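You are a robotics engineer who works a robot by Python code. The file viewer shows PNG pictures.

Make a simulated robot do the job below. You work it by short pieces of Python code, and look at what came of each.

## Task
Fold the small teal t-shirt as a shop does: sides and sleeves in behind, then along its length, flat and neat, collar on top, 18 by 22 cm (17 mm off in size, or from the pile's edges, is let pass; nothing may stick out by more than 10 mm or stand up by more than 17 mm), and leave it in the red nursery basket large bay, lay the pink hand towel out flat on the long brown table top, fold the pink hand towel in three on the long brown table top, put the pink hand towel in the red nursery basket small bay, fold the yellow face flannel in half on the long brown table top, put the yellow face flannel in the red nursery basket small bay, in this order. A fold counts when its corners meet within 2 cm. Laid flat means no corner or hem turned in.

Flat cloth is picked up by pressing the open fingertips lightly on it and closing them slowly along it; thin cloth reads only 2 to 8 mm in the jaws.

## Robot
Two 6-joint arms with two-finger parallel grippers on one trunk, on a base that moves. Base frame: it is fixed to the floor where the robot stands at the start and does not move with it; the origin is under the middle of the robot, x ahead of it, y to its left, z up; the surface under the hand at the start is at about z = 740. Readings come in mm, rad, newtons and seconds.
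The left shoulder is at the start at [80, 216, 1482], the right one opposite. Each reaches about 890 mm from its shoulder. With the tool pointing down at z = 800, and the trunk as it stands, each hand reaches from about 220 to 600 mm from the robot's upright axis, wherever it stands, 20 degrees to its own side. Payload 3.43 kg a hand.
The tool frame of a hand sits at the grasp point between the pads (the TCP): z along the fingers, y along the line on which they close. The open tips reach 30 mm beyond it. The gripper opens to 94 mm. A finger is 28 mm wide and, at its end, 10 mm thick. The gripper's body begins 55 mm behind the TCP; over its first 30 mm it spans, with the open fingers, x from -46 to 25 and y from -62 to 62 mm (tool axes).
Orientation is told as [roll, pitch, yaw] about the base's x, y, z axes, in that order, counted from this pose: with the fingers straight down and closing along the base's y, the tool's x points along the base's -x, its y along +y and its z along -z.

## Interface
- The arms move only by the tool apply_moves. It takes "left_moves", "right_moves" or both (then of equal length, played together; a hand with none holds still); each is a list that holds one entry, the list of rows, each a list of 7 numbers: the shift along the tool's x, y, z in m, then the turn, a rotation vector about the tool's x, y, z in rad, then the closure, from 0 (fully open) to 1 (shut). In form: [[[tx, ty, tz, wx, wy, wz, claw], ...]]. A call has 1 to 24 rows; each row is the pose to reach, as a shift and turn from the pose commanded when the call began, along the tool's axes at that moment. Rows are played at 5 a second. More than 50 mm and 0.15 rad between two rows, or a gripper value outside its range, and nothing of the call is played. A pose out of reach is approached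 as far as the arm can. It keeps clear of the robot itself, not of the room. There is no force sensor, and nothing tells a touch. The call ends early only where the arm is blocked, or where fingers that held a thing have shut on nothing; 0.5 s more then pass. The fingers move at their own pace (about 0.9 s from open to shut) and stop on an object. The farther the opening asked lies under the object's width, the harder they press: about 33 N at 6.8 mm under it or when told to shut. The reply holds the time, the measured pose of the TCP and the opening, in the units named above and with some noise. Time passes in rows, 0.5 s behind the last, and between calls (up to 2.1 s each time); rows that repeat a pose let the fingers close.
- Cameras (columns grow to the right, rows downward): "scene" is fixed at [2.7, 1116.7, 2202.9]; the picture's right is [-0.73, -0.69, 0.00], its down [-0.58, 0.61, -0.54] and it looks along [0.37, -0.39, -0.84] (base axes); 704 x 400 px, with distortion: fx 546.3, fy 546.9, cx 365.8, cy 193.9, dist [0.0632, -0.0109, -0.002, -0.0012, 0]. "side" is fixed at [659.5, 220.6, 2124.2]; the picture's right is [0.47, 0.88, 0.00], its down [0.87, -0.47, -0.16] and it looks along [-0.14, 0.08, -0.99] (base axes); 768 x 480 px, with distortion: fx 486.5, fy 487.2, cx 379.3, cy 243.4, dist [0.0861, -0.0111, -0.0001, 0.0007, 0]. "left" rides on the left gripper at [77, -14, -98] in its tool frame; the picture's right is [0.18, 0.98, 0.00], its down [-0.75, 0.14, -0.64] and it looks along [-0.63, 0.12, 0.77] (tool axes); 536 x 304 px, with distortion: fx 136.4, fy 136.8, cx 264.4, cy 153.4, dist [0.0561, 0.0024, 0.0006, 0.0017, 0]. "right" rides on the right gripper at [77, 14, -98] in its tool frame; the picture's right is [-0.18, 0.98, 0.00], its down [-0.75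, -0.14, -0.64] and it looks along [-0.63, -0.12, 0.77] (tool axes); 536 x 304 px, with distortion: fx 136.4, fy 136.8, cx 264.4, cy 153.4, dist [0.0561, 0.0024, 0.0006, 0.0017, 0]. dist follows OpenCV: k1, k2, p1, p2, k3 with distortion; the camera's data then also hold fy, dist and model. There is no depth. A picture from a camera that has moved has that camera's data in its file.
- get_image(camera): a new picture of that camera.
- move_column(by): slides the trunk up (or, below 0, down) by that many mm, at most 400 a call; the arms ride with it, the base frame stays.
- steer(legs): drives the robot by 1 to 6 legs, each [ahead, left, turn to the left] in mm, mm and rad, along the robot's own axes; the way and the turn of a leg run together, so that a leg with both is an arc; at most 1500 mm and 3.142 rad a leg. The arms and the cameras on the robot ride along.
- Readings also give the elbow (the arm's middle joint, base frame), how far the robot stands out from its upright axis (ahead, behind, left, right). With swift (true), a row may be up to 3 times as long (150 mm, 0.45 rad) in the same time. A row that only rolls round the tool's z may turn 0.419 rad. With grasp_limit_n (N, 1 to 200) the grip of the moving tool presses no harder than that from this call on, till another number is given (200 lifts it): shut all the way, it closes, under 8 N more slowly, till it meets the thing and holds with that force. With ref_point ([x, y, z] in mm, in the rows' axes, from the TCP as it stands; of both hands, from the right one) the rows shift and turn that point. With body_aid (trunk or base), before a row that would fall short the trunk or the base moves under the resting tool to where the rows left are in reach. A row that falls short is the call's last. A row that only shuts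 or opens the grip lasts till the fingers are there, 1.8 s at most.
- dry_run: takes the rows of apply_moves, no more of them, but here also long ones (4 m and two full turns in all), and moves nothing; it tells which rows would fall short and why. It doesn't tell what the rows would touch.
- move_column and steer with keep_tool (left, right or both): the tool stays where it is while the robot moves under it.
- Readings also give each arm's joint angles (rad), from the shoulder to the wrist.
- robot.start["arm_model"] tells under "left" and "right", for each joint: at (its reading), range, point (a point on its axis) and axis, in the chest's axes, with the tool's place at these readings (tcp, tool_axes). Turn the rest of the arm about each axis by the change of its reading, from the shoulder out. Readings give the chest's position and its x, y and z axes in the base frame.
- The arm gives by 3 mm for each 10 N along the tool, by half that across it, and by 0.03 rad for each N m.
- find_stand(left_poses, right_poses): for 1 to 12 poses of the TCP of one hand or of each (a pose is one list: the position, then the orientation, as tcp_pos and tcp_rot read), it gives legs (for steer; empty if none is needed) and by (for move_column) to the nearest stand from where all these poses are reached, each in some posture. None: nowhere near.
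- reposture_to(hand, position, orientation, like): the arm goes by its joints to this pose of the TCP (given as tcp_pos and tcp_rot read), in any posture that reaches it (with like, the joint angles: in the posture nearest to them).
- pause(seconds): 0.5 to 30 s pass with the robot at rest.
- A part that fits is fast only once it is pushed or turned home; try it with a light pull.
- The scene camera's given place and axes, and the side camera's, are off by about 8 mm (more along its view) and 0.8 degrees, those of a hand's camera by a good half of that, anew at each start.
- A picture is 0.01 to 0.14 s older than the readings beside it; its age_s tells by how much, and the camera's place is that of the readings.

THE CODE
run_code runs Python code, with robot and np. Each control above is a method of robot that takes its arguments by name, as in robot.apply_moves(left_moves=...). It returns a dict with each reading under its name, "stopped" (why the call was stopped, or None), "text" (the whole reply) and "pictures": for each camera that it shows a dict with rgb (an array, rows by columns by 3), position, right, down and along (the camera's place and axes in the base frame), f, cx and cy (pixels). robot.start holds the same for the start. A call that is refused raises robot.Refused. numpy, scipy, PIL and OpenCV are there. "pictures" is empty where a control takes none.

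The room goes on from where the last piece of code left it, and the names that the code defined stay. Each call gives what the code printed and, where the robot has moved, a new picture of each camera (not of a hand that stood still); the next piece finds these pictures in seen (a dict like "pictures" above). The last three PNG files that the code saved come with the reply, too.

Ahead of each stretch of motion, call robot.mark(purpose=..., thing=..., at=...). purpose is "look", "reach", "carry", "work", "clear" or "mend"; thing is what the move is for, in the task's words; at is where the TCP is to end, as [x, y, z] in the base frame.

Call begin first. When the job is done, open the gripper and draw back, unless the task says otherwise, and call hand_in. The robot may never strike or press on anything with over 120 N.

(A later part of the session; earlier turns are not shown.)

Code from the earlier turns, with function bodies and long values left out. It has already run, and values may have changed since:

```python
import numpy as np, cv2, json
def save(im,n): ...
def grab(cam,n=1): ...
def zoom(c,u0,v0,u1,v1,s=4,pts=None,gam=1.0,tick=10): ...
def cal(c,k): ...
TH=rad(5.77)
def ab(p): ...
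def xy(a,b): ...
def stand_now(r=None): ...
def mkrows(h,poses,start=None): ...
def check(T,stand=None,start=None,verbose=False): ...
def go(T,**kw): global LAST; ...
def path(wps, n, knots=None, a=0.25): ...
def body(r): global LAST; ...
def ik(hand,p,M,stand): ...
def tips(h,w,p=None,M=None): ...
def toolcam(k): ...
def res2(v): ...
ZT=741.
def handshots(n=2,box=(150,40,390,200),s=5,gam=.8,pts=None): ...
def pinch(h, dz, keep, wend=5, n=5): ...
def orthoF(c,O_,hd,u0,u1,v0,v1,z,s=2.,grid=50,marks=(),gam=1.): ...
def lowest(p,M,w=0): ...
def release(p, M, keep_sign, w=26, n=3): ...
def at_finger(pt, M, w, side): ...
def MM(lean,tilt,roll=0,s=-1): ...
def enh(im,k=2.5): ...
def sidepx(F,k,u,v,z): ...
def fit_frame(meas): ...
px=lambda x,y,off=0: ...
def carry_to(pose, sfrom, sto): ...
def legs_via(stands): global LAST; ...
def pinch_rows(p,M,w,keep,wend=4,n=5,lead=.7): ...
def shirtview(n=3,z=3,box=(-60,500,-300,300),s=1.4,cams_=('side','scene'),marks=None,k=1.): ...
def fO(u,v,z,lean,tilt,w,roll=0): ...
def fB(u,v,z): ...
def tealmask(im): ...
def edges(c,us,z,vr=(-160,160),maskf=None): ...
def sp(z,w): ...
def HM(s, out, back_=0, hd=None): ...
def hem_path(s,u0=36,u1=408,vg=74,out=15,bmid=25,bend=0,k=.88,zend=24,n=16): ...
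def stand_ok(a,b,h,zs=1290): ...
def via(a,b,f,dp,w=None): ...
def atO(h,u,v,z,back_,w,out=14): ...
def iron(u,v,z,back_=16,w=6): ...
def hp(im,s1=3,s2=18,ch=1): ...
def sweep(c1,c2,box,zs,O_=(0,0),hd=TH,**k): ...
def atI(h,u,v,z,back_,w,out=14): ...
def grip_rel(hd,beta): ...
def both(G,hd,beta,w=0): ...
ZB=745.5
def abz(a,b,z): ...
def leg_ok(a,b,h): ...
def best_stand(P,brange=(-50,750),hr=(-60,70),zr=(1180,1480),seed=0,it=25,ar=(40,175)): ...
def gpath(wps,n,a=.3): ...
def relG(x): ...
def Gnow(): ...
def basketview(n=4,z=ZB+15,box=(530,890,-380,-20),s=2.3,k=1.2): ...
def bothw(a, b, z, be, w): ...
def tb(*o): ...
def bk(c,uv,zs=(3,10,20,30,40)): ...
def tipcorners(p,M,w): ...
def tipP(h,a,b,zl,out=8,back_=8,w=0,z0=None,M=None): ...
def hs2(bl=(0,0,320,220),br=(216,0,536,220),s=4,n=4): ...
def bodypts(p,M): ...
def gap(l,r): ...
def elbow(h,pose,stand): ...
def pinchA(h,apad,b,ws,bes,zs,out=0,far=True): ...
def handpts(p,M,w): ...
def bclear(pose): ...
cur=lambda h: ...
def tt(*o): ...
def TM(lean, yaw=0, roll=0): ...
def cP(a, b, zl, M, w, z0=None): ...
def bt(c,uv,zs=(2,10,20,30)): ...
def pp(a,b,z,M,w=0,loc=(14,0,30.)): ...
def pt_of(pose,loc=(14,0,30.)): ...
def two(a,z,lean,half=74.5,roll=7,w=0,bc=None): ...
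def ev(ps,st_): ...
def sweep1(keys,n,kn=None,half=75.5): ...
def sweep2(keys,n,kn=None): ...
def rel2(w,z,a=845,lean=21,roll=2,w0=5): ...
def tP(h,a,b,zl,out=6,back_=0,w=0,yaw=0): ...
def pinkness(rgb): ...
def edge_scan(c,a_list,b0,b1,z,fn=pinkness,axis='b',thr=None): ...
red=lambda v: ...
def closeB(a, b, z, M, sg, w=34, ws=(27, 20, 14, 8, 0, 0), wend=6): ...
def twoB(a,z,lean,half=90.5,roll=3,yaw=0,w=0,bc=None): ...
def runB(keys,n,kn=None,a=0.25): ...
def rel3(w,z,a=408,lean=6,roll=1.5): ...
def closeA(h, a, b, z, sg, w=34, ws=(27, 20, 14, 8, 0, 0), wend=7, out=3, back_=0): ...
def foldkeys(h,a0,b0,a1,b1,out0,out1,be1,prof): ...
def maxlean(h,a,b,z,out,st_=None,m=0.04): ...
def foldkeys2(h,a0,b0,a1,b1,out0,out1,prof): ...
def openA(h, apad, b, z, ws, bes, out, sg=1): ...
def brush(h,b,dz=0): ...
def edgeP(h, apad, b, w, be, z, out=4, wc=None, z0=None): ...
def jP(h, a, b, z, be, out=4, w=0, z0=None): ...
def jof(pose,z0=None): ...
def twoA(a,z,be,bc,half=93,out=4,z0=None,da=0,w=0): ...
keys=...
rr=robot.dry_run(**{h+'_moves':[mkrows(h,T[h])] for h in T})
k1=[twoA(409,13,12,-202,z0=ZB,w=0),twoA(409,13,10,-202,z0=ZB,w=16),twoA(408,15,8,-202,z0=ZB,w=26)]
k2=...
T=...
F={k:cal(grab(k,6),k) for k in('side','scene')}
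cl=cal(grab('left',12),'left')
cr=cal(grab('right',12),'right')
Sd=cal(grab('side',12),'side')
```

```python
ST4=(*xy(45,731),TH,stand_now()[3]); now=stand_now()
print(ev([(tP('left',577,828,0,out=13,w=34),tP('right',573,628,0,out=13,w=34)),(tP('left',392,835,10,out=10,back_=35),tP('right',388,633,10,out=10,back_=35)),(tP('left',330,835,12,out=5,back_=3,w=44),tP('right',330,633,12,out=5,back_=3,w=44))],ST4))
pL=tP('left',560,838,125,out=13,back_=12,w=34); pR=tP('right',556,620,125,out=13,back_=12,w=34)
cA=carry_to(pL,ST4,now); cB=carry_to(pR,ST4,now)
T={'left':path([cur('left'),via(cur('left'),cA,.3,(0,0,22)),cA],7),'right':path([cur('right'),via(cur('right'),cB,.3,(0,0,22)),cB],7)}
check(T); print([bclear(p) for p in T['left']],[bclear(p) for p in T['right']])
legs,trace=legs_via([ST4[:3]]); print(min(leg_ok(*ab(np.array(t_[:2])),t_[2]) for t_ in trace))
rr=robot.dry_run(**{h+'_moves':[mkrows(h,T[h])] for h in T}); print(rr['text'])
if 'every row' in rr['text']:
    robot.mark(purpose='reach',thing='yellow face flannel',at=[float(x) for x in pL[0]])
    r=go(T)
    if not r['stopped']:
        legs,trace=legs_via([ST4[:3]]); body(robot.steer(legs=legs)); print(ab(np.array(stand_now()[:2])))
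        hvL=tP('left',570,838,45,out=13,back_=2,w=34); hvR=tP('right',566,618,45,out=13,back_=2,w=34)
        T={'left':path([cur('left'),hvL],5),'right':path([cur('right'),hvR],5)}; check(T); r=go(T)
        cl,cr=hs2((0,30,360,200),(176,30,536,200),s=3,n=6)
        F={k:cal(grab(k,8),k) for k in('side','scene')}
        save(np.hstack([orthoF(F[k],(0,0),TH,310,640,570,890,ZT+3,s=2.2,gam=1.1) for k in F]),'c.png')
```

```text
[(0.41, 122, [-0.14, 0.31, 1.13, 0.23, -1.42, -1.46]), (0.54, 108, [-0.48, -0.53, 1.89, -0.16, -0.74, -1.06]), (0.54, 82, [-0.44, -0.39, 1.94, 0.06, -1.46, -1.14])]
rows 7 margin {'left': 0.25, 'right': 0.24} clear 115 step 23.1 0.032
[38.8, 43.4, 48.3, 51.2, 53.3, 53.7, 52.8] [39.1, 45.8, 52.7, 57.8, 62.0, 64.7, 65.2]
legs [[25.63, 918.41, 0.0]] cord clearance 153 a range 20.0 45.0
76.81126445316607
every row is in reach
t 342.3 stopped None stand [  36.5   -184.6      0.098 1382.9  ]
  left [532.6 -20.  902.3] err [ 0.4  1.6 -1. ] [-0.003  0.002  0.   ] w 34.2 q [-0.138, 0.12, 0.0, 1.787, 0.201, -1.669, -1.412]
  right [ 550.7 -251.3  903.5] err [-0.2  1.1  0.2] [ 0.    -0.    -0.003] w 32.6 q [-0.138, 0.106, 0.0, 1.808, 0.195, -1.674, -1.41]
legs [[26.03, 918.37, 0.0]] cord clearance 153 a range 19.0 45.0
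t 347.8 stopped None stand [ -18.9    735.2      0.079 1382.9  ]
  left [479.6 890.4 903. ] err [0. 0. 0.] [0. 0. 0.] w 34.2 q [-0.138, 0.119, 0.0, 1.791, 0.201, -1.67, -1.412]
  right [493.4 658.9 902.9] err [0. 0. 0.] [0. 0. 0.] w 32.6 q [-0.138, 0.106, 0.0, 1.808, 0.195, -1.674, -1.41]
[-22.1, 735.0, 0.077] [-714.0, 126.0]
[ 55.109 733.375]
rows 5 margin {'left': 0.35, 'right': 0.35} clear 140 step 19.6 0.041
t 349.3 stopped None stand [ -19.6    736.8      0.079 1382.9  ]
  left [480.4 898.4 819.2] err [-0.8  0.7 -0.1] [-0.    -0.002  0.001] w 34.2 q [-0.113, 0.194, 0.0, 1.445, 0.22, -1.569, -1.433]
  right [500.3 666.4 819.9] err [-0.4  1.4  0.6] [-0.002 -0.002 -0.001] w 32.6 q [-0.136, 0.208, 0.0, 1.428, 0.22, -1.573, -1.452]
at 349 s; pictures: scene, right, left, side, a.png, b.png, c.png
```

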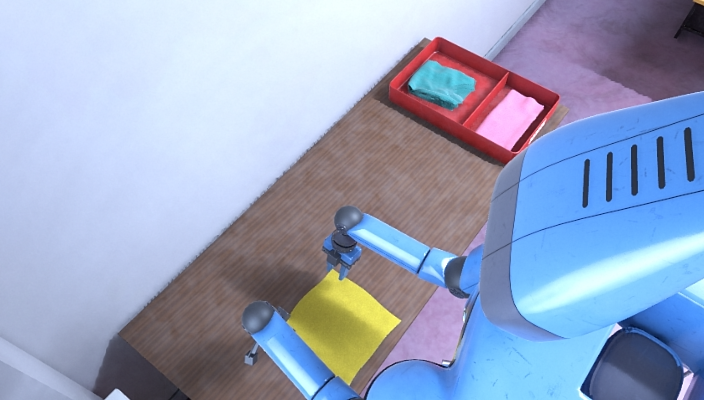

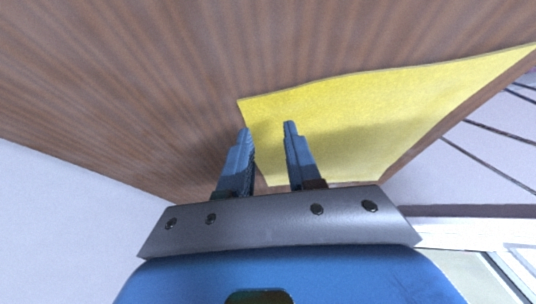

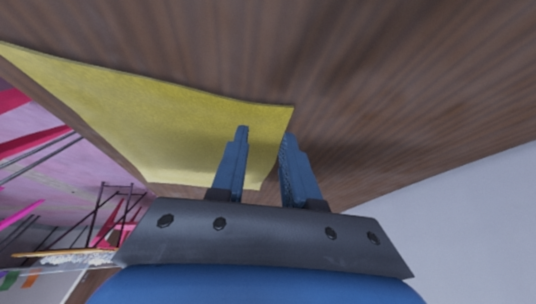

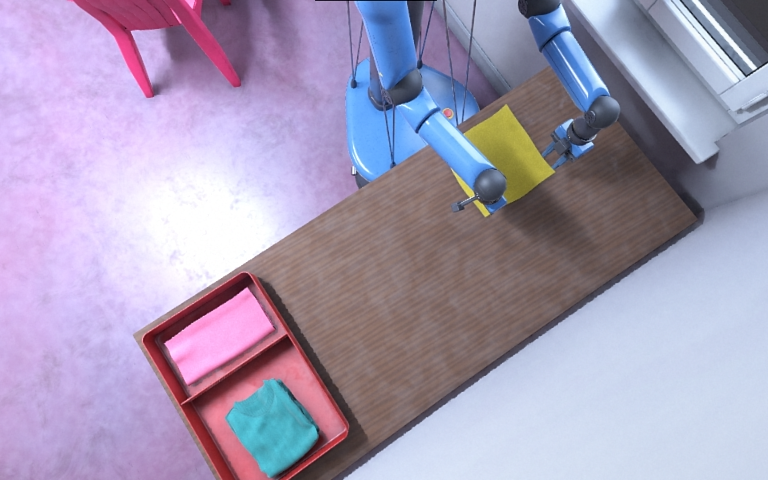

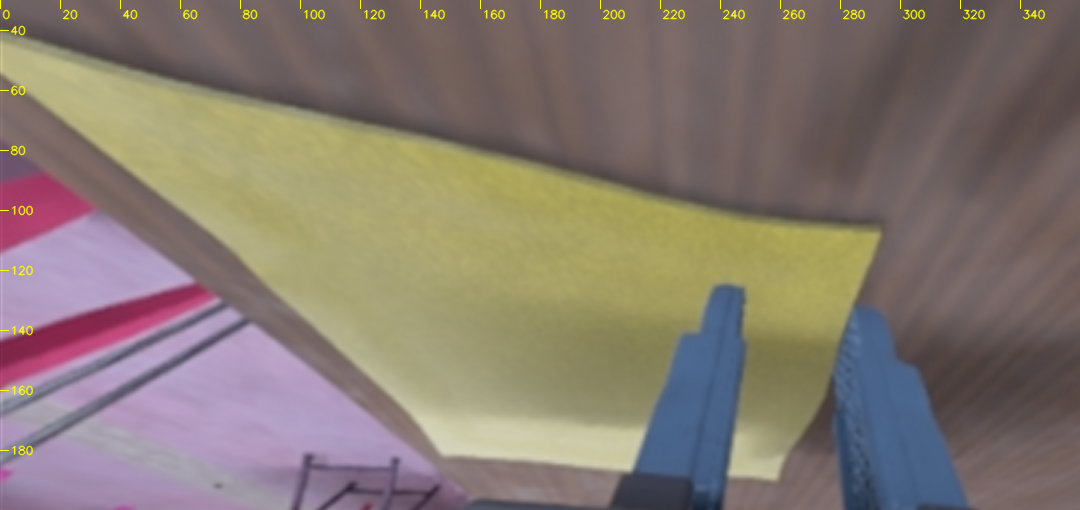

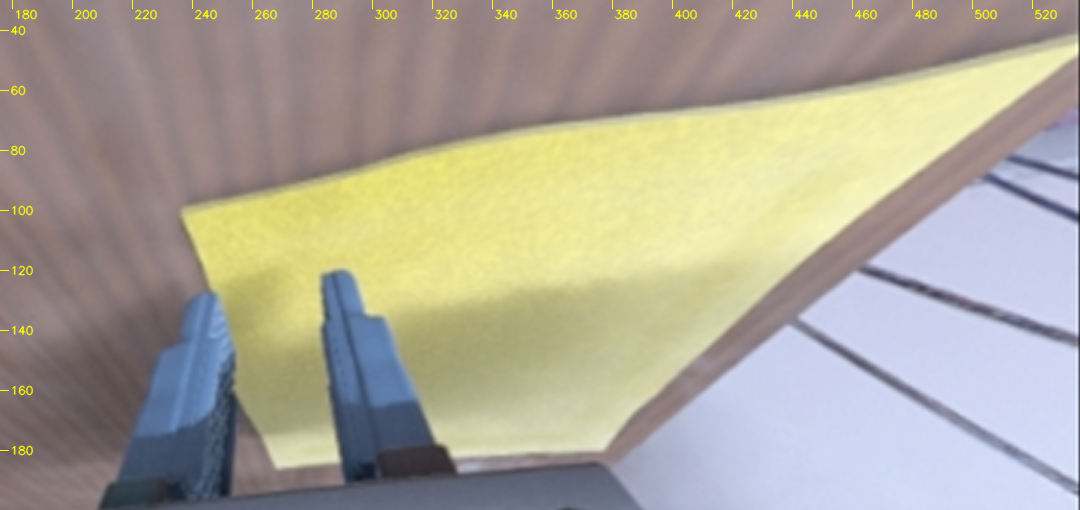

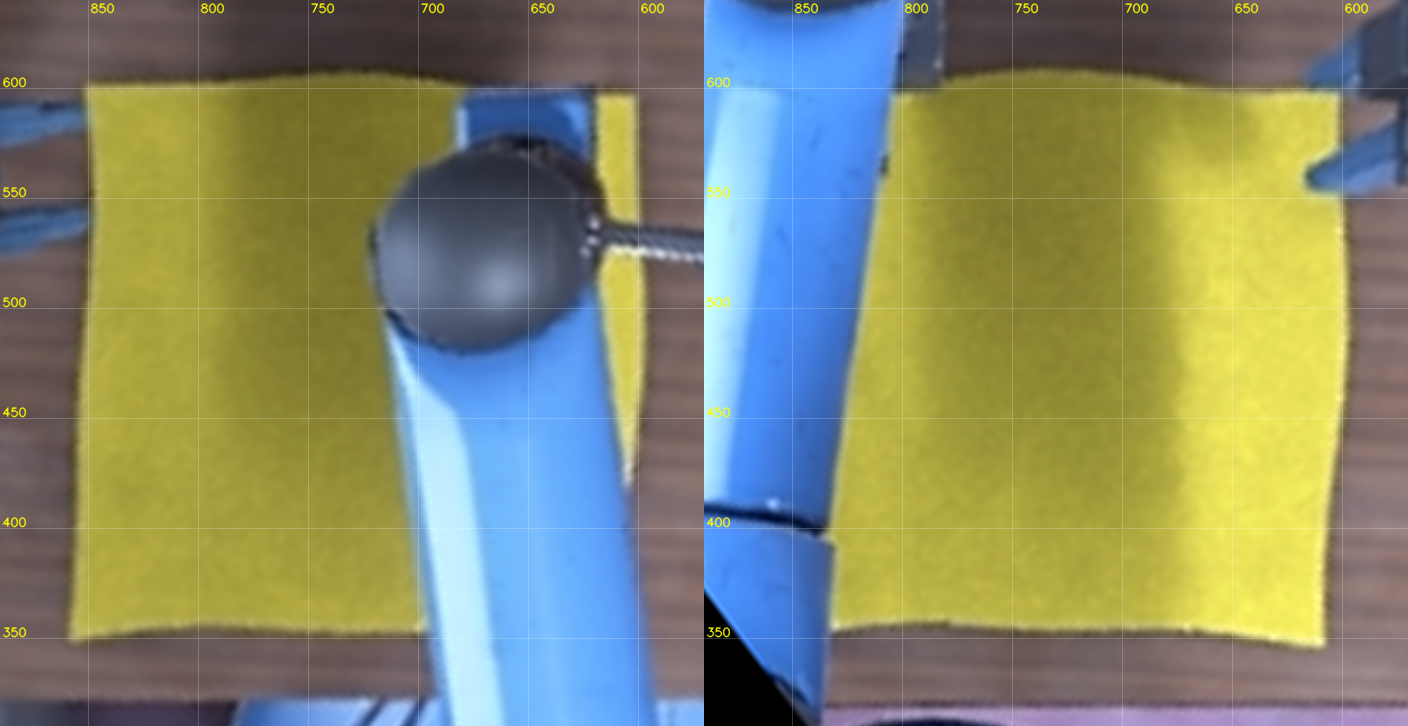

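```python
yel=lambda v:v[...,1]-v[...,2]
print('FL',bt(cl,(293.7,106),(2,)),'FR',bt(cr,(236,100),(2,)))
print('L edge',edge_scan(cl,[400,450,500,555,590],875,825,2,yel),'far',edge_scan(cl,[840,830],625,580,2,yel,axis='a'))
print('R edge',edge_scan(cr,[400,450,500,555,590],575,625,2,yel),'far',edge_scan(cr,[612,622],620,575,2,yel,axis='a'))
aL,bL,aR,bR=576,823.5,572,627
T={'left':path([cur('left'),tP('left',aL,bL,4,out=13,w=34)],3)+[tP('left',aL,bL,-1,out=13,w=34)],'right':path([cur('right'),tP('right',aR,bR,3.5,out=13,w=34)],3)+[tP('right',aR,bR,-1.5,out=13,w=34)]}
check(T); robot.mark(purpose='reach',thing='yellow face flannel',at=[float(x) for x in T['left'][-1][0]]); r=go(T)
cl,cr=hs2((190,70,340,190),(190,70,340,190),s=5,n=3)
```

```text
FL [(2, [[603, 853]])] FR [(2, [[600, 602]])]
L edge [854.0, 854.0, 851.0, 847.5, 850.5] far [603.5, 603.5]
R edge [607.5, 601.5, 598.0, 601.5, 602.5] far [599.5, 599.5]
rows 4 margin {'left': 0.47, 'right': 0.46} clear 118 step 15.9 0.012
t 350.5 stopped None stand [ -21.7    736.9      0.079 1383.2  ]
  left [489.5 885.  775.1] err [-0.1  1.   2.7] [-0.003 -0.003 -0.   ] w 34.2 q [-0.138, 0.265, 0.0, 1.203, 0.229, -1.433, -1.438]
  right [506.5 675.5 775.9] err [-0.2  0.9  4. ] [-0.004 -0.    -0.002] w 32.6 q [-0.152, 0.278, 0.0, 1.189, 0.223, -1.442, -1.466]
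at 350 s; pictures: scene, right, left, side, a.png, b.png
```

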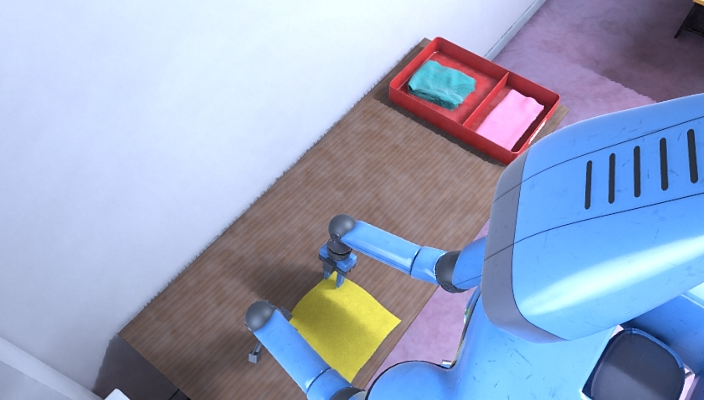

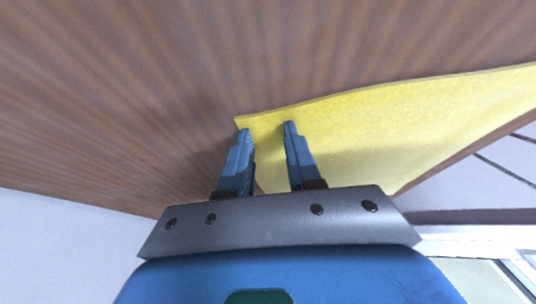

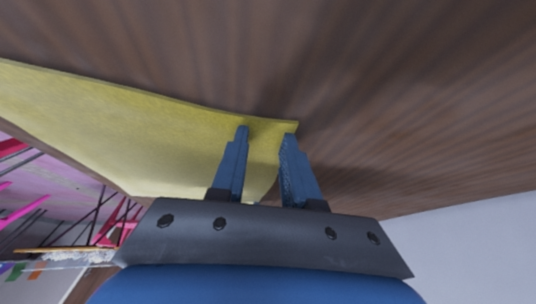

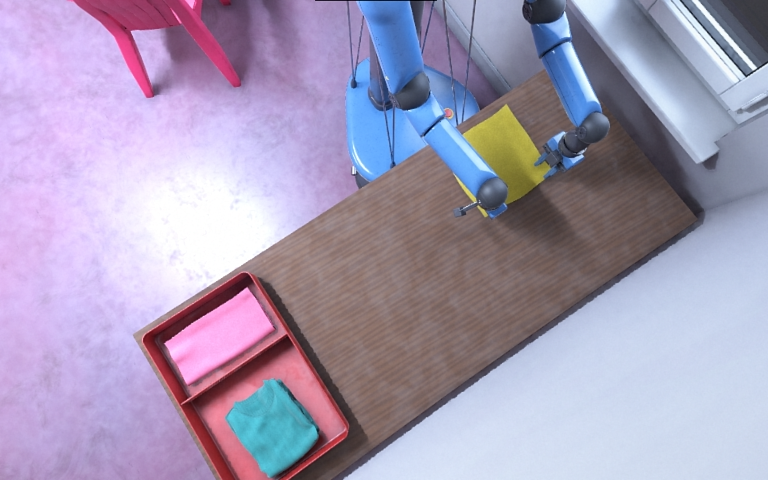

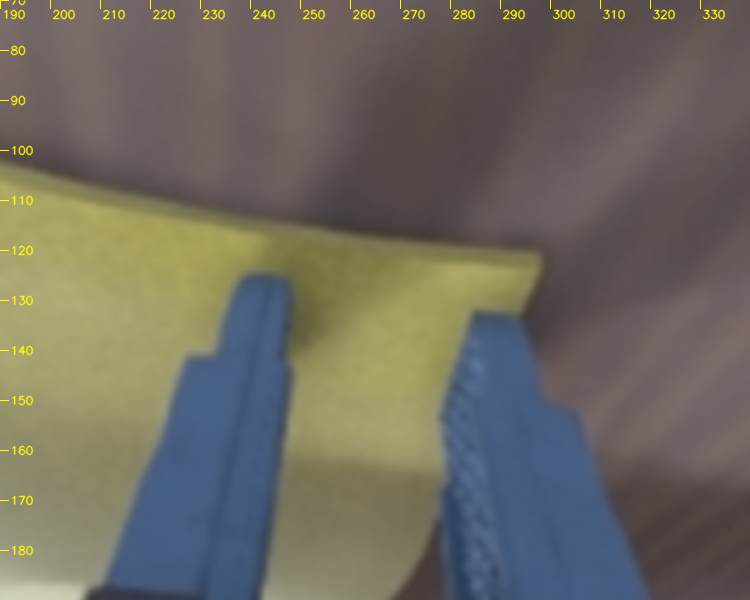

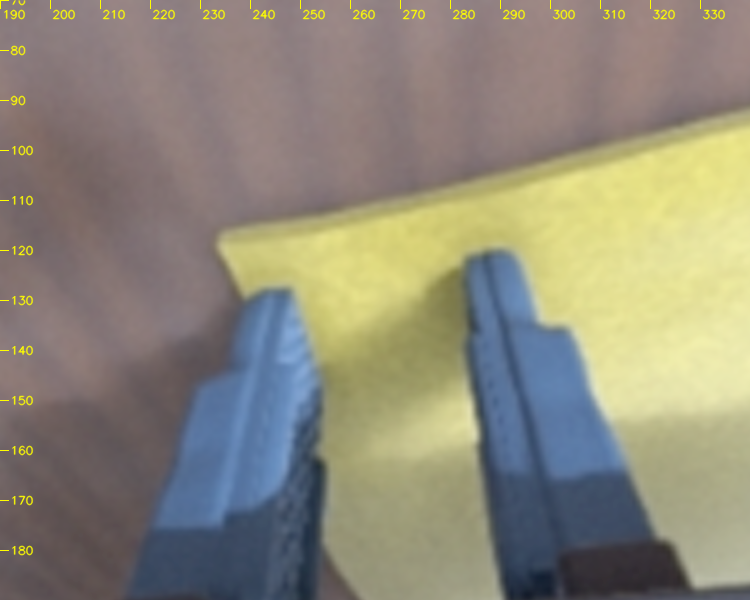

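```python
robot.mark(purpose='reach',thing='yellow face flannel',at=[float(x) for x in cur('left')[0]])
T={'left':closeA('left',aL,bL,-0.5,-1,out=13),'right':closeA('right',aR,bR,0,-1,out=13)}
r=go(T)
print(jof(cur('left')),jof(cur('right')))
```

```text
t 352.4 stopped None stand [ -20.2    736.9      0.079 1382.9  ]
  left [476.7 882.9 775.1] err [0.5 0.3 2.2] [ 0.    -0.005 -0.002] w 3.1 q [-0.147, 0.222, 0.0, 1.267, 0.223, -1.449, -1.426]
  right [494.  674.8 776.1] err [0.7 1.5 2.7] [ 0.003 -0.005 -0.001] w 3.6 q [-0.155, 0.232, 0.0, 1.255, 0.227, -1.456, -1.461]
[562.5   823.5     2.649] [558.5   627.      3.149]
at 352 s; pictures: scene, right, left, side
```

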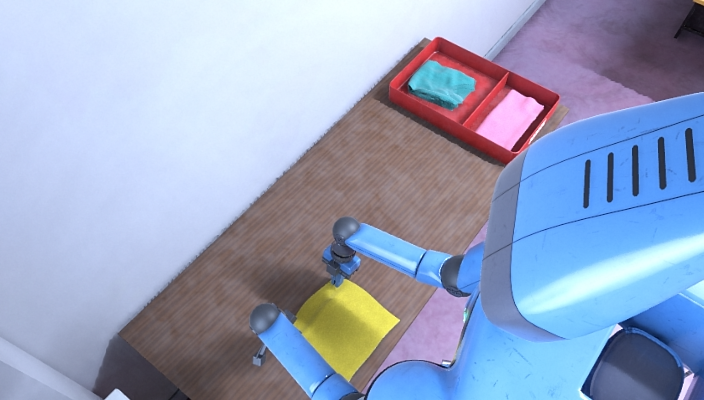

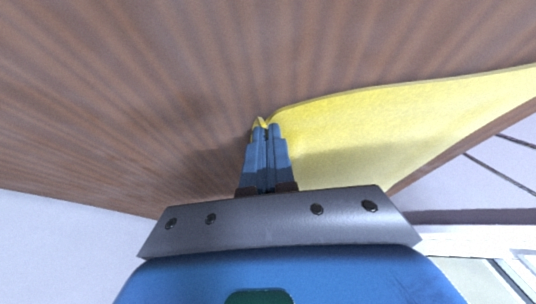

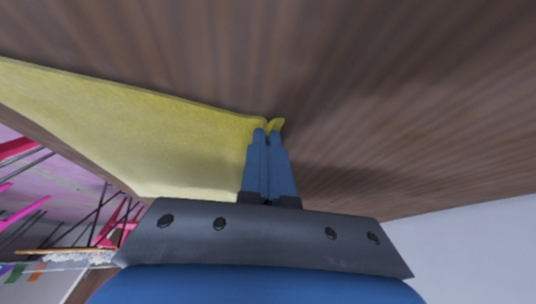

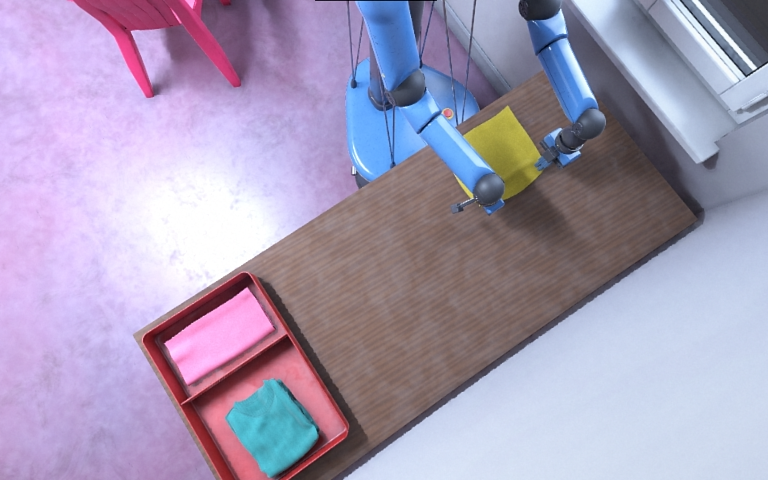

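```python
prof=[(.09,42,6),(.29,74,15),(.56,81,24),(.83,58,31),(.97,26,35),(1,10,35)]
KL=foldkeys2('left',562.5,823.5,395,830,13,10,prof); KR=foldkeys2('right',558.5,627,392.5,633.5,13,10,prof)
T={'left':path([cur('left')]+KL,16),'right':path([cur('right')]+KR,16)}
print(check(T))
```

```text
rows 16 margin {'left': 0.5, 'right': 0.49} clear 102 step 20.3 0.058
None
at 352 s; pictures: none, as the robot has not moved
```

```python
robot.mark(purpose='work',thing='yellow face flannel',at=[float(x) for x in KL[-1][0]])
r=go(T)
print(jof(cur('left')),jof(cur('right')))
```

```text
t 356.1 stopped None stand [ -19.7    736.9      0.079 1383.   ]
  left [291.6 869.5 783. ] err [-0.6  0.5  0.1] [-0.002 -0.002  0.002] w 2.7 q [-0.543, -0.548, 0.0, 1.895, -0.232, -0.745, -0.937]
  right [310.  664.2 784.2] err [-0.5  1.3  1.3] [-0.001 -0.002  0.004] w 2.9 q [-0.553, -0.534, 0.0, 1.894, -0.199, -0.749, -0.997]
[395.    830.     17.727] [392.5   633.5    17.727]
at 356 s; pictures: scene, right, left, side
```

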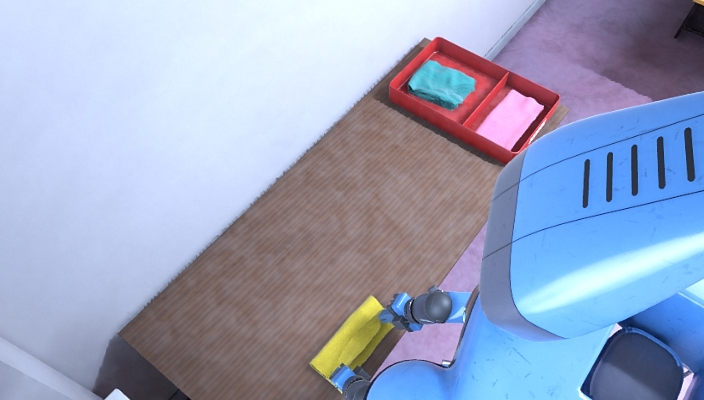

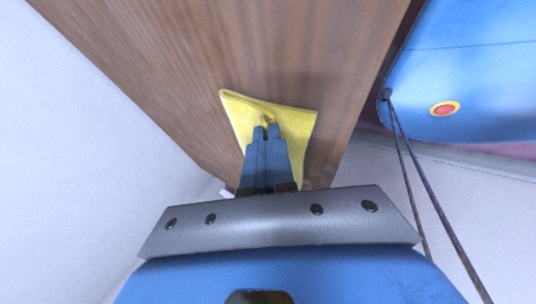

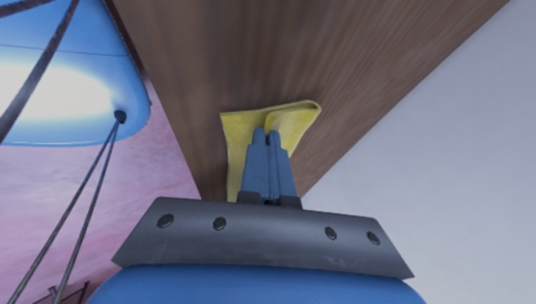

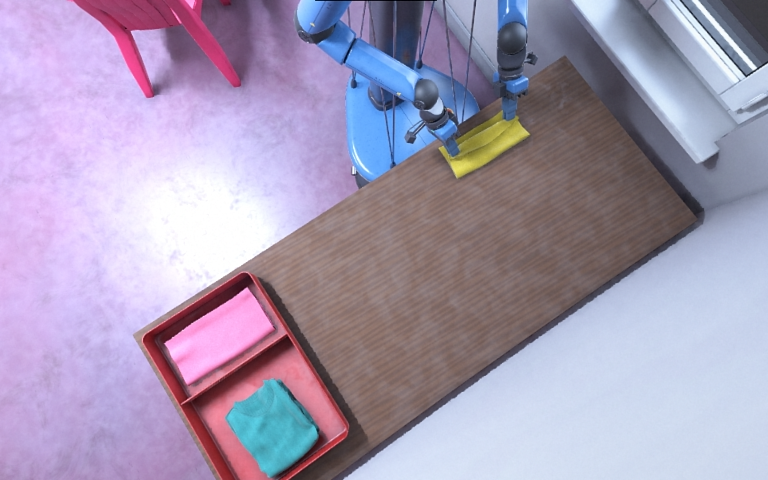

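```python
cl,cr=hs2((180,70,360,220),(180,70,360,220),5,4)
cs=cal(grab('side',6),'side'); cc=cal(grab('scene',6),'scene')
save(np.vstack([orthoF(cs,(0,0),TH,310,520,560,900,ZT+4,s=2.5),orthoF(cc,(0,0),TH,310,520,560,900,ZT+4,s=2.5)]),'c.png')
```

```text
at 356 s; pictures: a.png, b.png, c.png
```

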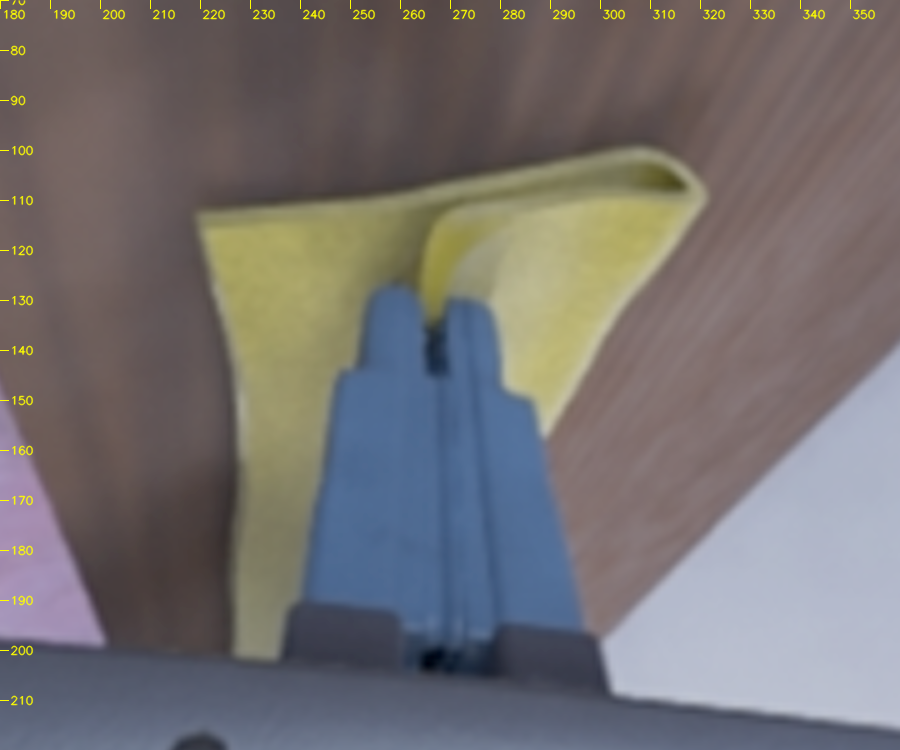

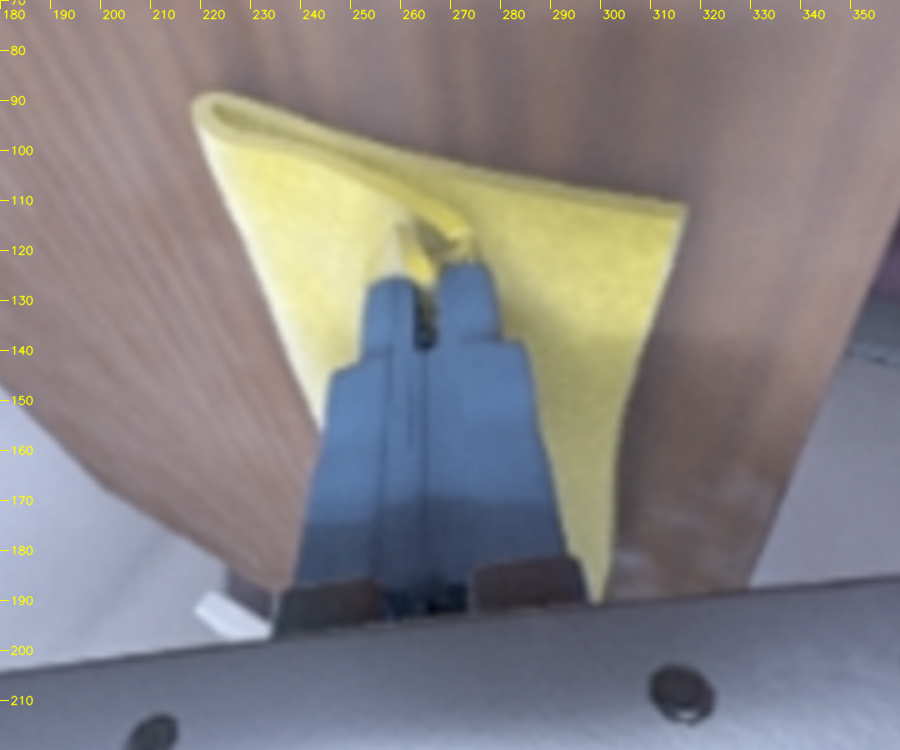

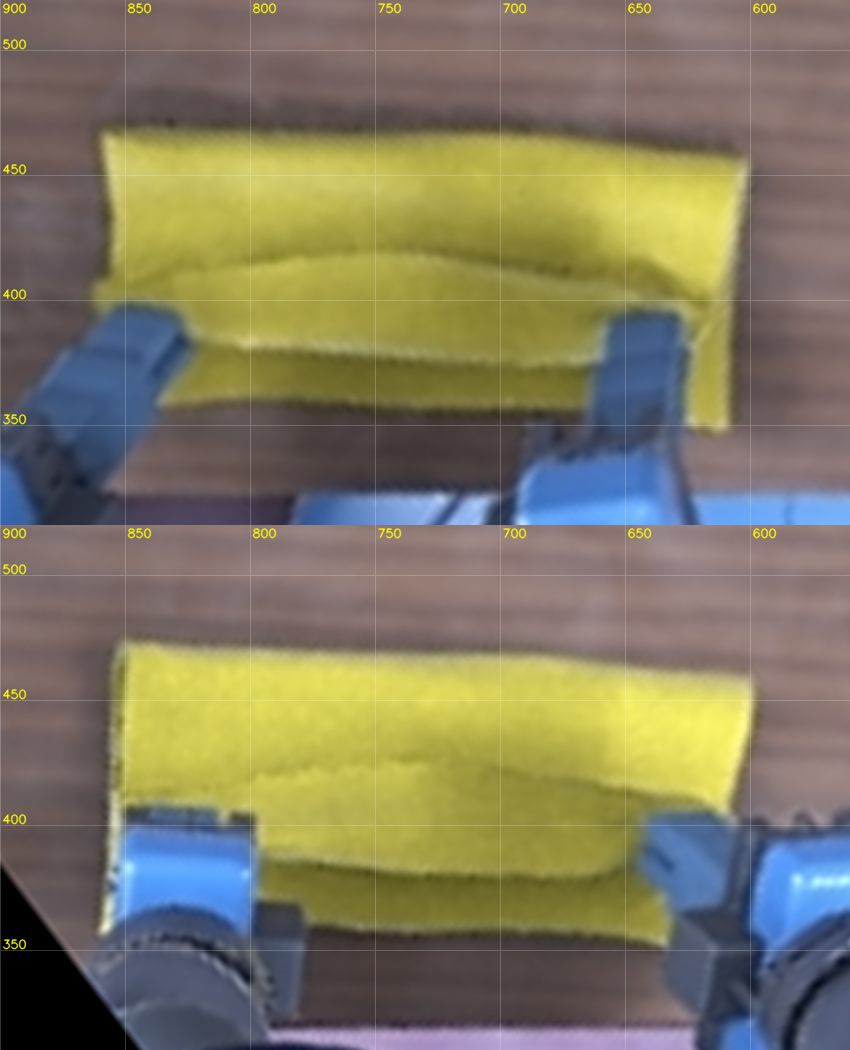

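```python
print('R near corner',bt(cr,(317,111),(1,2,4)))
print('R loop bottom',bt(cr,(224,88.5),(1,2,4)))
print('R loop apex',bt(cr,(218.5,92),(4,6,8,10)))
print('R loop top',bt(cr,(227,98),(8,11,14,17)))
print('R mid',bt(cr,(250,105),(6,9,12,15)))
print('R kink',bt(cr,(273,116),(10,15,20,25)))
print('R stub',bt(cr,(260,114),(10,15,20,25)))
print('L near corner',bt(cl,(219.5,112.5),(1,2,4)))
print('L loop bottom',bt(cl,(308,99.5),(1,2,4)))
print('L loop apex',bt(cl,(321,108),(4,6,8,10,14)))
print('L top',bt(cl,(300,109),(10,14,18,22)))
print('L kink',bt(cl,(267,113),(6,10,14,18)))
save(zoom(cs,425,95,545,195,8,gam=0.9),'a.png'); save(zoom(cc,295,280,415,400,7,gam=0.9),'b.png')
```

```text
R near corner [(1, [[350, 609]]), (2, [[349, 608]]), (4, [[349, 607]])]
R loop bottom [(1, [[456, 602]]), (2, [[455, 601]]), (4, [[452, 600]])]
R loop apex [(4, [[465, 605]]), (6, [[462, 604]]), (8, [[459, 602]]), (10, [[456, 601]])]
R loop top [(8, [[448, 608]]), (11, [[444, 606]]), (14, [[440, 603]]), (17, [[436, 601]])]
R mid [(6, [[418, 612]]), (9, [[415, 610]]), (12, [[412, 607]]), (15, [[408, 605]])]
R kink [(10, [[387, 616]]), (15, [[384, 611]]), (20, [[380, 607]]), (25, [[376, 603]])]
R stub [(10, [[403, 617]]), (15, [[399, 613]]), (20, [[394, 608]]), (25, [[389, 604]])]
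L near corner [(1, [[356, 859]]), (2, [[355, 860]]), (4, [[355, 862]])]
L loop bottom [(1, [[464, 855]]), (2, [[462, 855]]), (4, [[459, 857]])]
L loop apex [(4, [[497, 839]]), (6, [[493, 841]]), (8, [[489, 843]]), (10, [[485, 845]]), (14, [[478, 848]])]
L top [(10, [[443, 851]]), (14, [[438, 855]]), (18, [[432, 859]]), (22, [[426, 862]])]
L kink [(6, [[401, 853]]), (10, [[397, 856]]), (14, [[394, 860]]), (18, [[390, 863]])]
at 356 s; pictures: a.png, b.png
```

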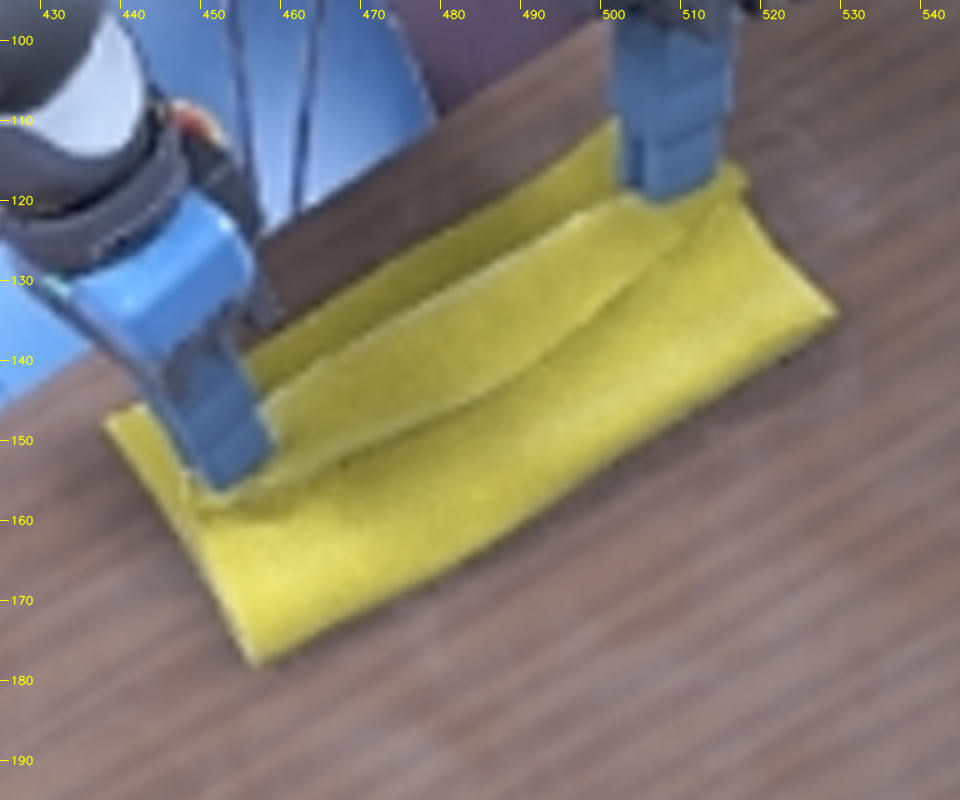

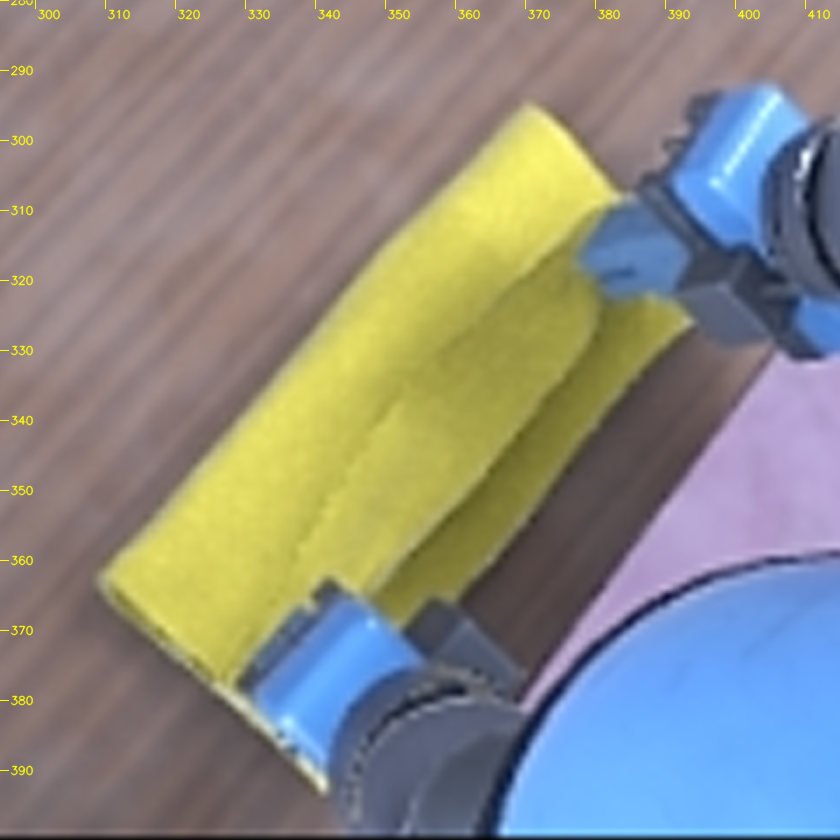

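```python
def relay(h,b,ks): return [tP(h,a,b,z,out=10,back_=be,w=0) for a,z,be in ks]
KL=relay('left',830,[(405,31,34),(425,42,33),(429,30,34),(417,15,35),(411,10,35)])
KR=relay('right',633,[(404,31,34),(427,42,33),(432,30,34),(420,15,35),(414,10,35)])
T={'left':path([cur('left')]+KL,11),'right':path([cur('right')]+KR,11)}
check(T)
robot.mark(purpose='mend',thing='yellow face flannel',at=[float(x) for x in KL[-1][0]])
r=go(T)
cl,cr=hs2((180,70,360,220),(180,70,360,220),5,4)
cs=cal(grab('side',6),'side'); cc=cal(grab('scene',6),'scene')
save(np.vstack([orthoF(cs,(0,0),TH,310,520,560,900,ZT+4,s=2.5),orthoF(cc,(0,0),TH,310,520,560,900,ZT+4,s=2.5)]),'c.png')
```

```text
rows 11 margin {'left': 0.53, 'right': 0.53} clear 102 step 11.3 0.013
t 358.8 stopped None stand [ -19.5    736.9      0.079 1382.9  ]
  left [308.1 871.7 783. ] err [0.  1.1 0.1] [-0.005  0.004 -0.003] w 2.7 q [-0.475, -0.51, 0.0, 1.88, -0.161, -0.754, -1.047]
  right [331.5 665.7 783.6] err [-0.4  1.2  0.7] [0.004 0.003 0.003] w 2.9 q [-0.48, -0.485, 0.0, 1.868, -0.129, -0.761, -1.107]
at 359 s; pictures: scene, right, left, side, a.png, b.png, c.png
```

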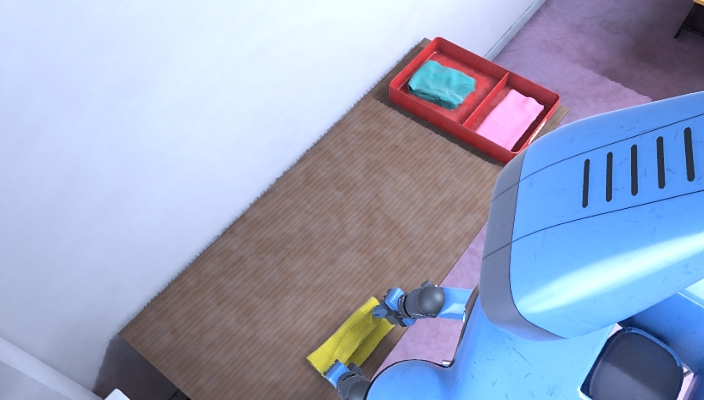

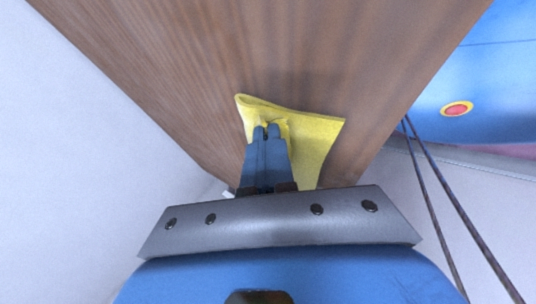

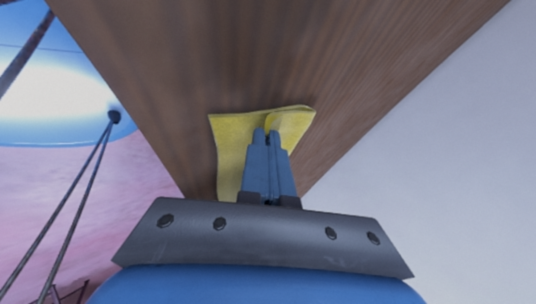

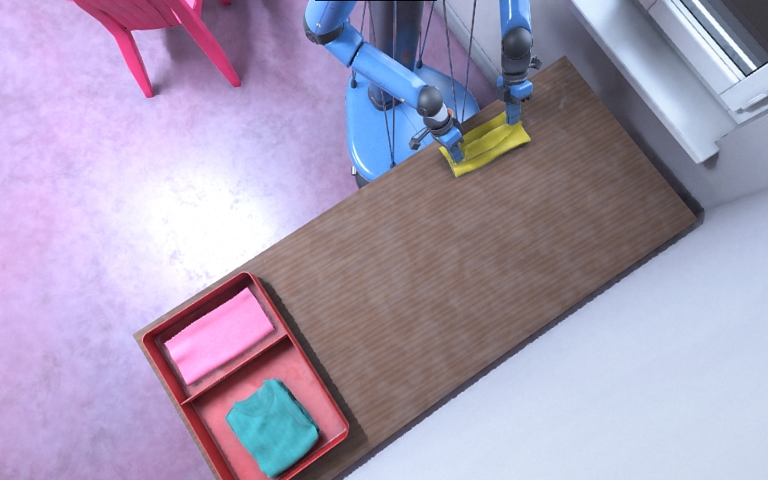

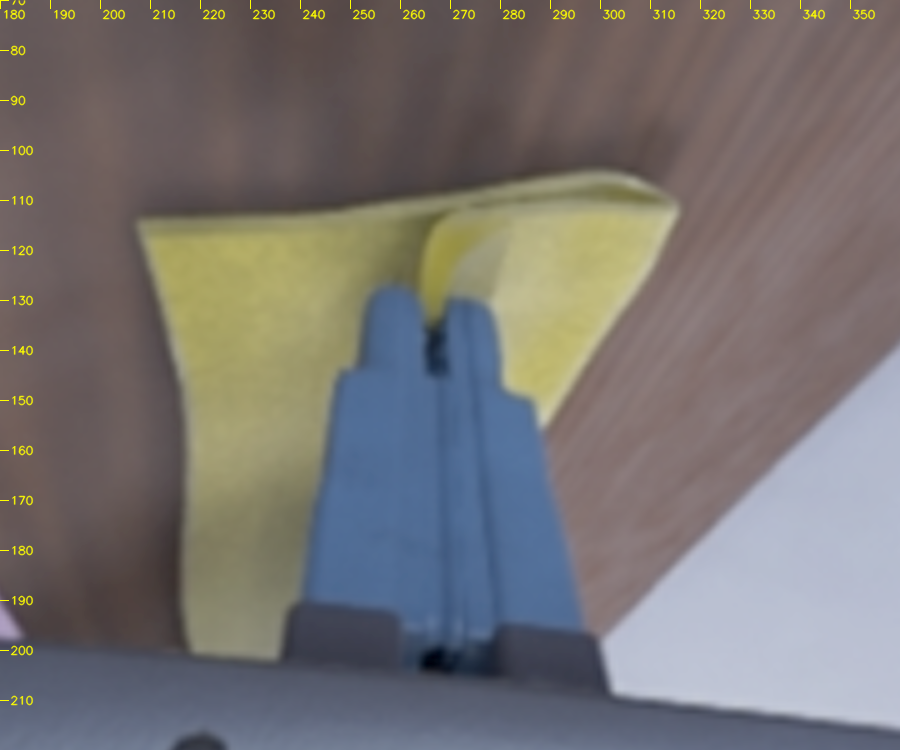

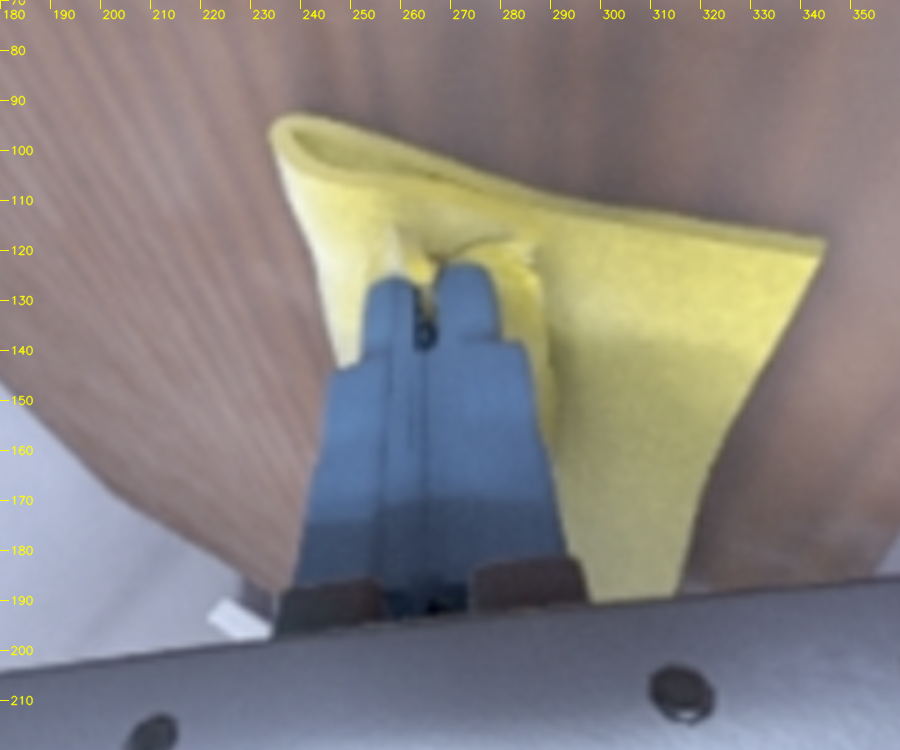

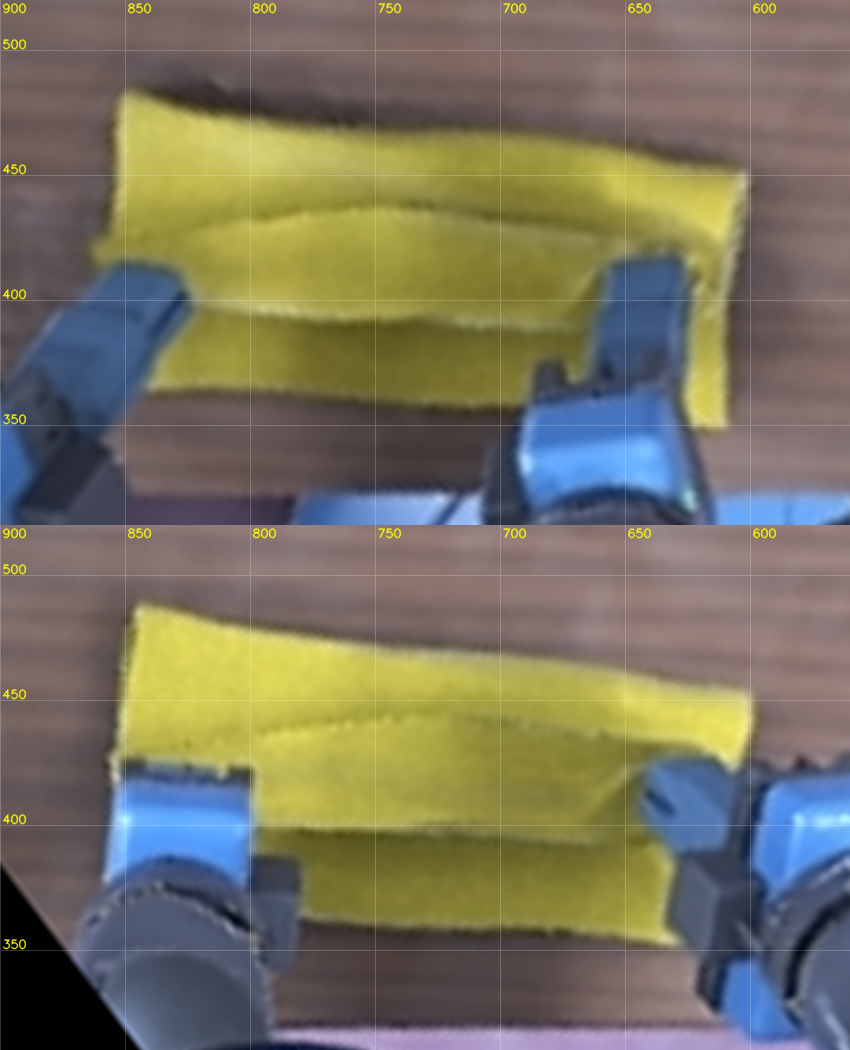

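```python
print('R near corner',bt(cr,(345,118.5),(1,2,4)))
print('R loop apex',bt(cr,(234,96),(4,6,8,10)))
print('R kink',bt(cr,(287,120),(6,10,15)))
print('L near corner',bt(cl,(207.5,114),(1,2,4)))
print('L loop apex',bt(cl,(315.5,111),(4,6,8,10,14)))
print('L kink',bt(cl,(267,113),(6,10,14,18)))
KL=relay('left',829.5,[(438,45,35),(472,75,35),(482,64,35),(472,54,35),(445,39,35),(423,21,35),(411,10,35)])
KR=relay('right',633,[(440,45,35),(471,75,35),(481,63,35),(471,52,35),(446,38,35),(426,20,35),(415,10,35)])
T={'left':path([cur('left')]+KL,17),'right':path([cur('right')]+KR,17)}
check(T)
for p in T['right']: print(np.round(jof(p),0),end=' ')
```

```text
R near corner [(1, [[350, 610]]), (2, [[350, 610]]), (4, [[350, 608]])]
R loop apex [(4, [[461, 605]]), (6, [[458, 604]]), (8, [[456, 602]]), (10, [[453, 601]])]
R kink [(6, [[396, 619]]), (10, [[393, 616]]), (15, [[391, 611]])]
L near corner [(1, [[363, 860]]), (2, [[363, 861]]), (4, [[362, 863]])]
L loop apex [(4, [[503, 837]]), (6, [[499, 839]]), (8, [[495, 841]]), (10, [[492, 843]]), (14, [[485, 847]])]
L kink [(6, [[417, 854]]), (10, [[413, 857]]), (14, [[410, 860]]), (18, [[406, 864]])]
rows 17 margin {'left': 0.55, 'right': 0.56} clear 102 step 15.3 0.0
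[417. 633.  22.] [421. 633.  28.] [427. 633.  37.] [435. 633.  47.] [444. 633.  57.] [453. 633.  69.] [462. 633.  79.] [471. 633.  83.] [481. 633.  73.] [475. 633.  62.] [464. 633.  55.] [452. 633.  49.] [442. 633.  42.] [432. 633.  34.] [424. 633.  26.] [418. 633.  21.] [415. 633.  18.]
at 359 s; pictures: none, as the robot has not moved
```

```python
KL=relay('left',829.5,[(440,48,35),(478,82,35),(487,66,35),(475,54,35),(446,39,35),(424,21,35),(412,10,35)])
KR=relay('right',633,[(442,48,35),(478,82,35),(487,65,35),(474,51,35),(447,37,35),(427,20,35),(415,10,35)])
T={'left':path([cur('left')]+KL,18),'right':path([cur('right')]+KR,18)}
check(T)
robot.mark(purpose='mend',thing='yellow face flannel',at=[float(x) for x in KR[-1][0]])
r=go(T)
cl,cr=hs2((180,70,360,220),(180,70,360,220),5,4)
cs=cal(grab('side',6),'side'); cc=cal(grab('scene',6),'scene')
save(np.vstack([orthoF(cs,(0,0),TH,310,520,560,900,ZT+4,s=2.5),orthoF(cc,(0,0),TH,310,520,560,900,ZT+4,s=2.5)]),'c.png')
```

```text
rows 18 margin {'left': 0.54, 'right': 0.55} clear 102 step 15.8 0.0
t 362.7 stopped None stand [ -19.6    736.9      0.079 1382.9  ]
  left [309.1 871.  782.8] err [-0.   0.8 -0.1] [-0.005  0.004 -0.003] w 2.7 q [-0.476, -0.506, 0.0, 1.876, -0.164, -0.754, -1.044]
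  right [332.9 666.3 783.3] err [-0.   1.7  0.4] [-0.002 -0.     0.003] w 3.1 q [-0.483, -0.48, 0.0, 1.862, -0.14, -0.763, -1.098]
at 363 s; pictures: scene, side, a.png, b.png, c.png
```

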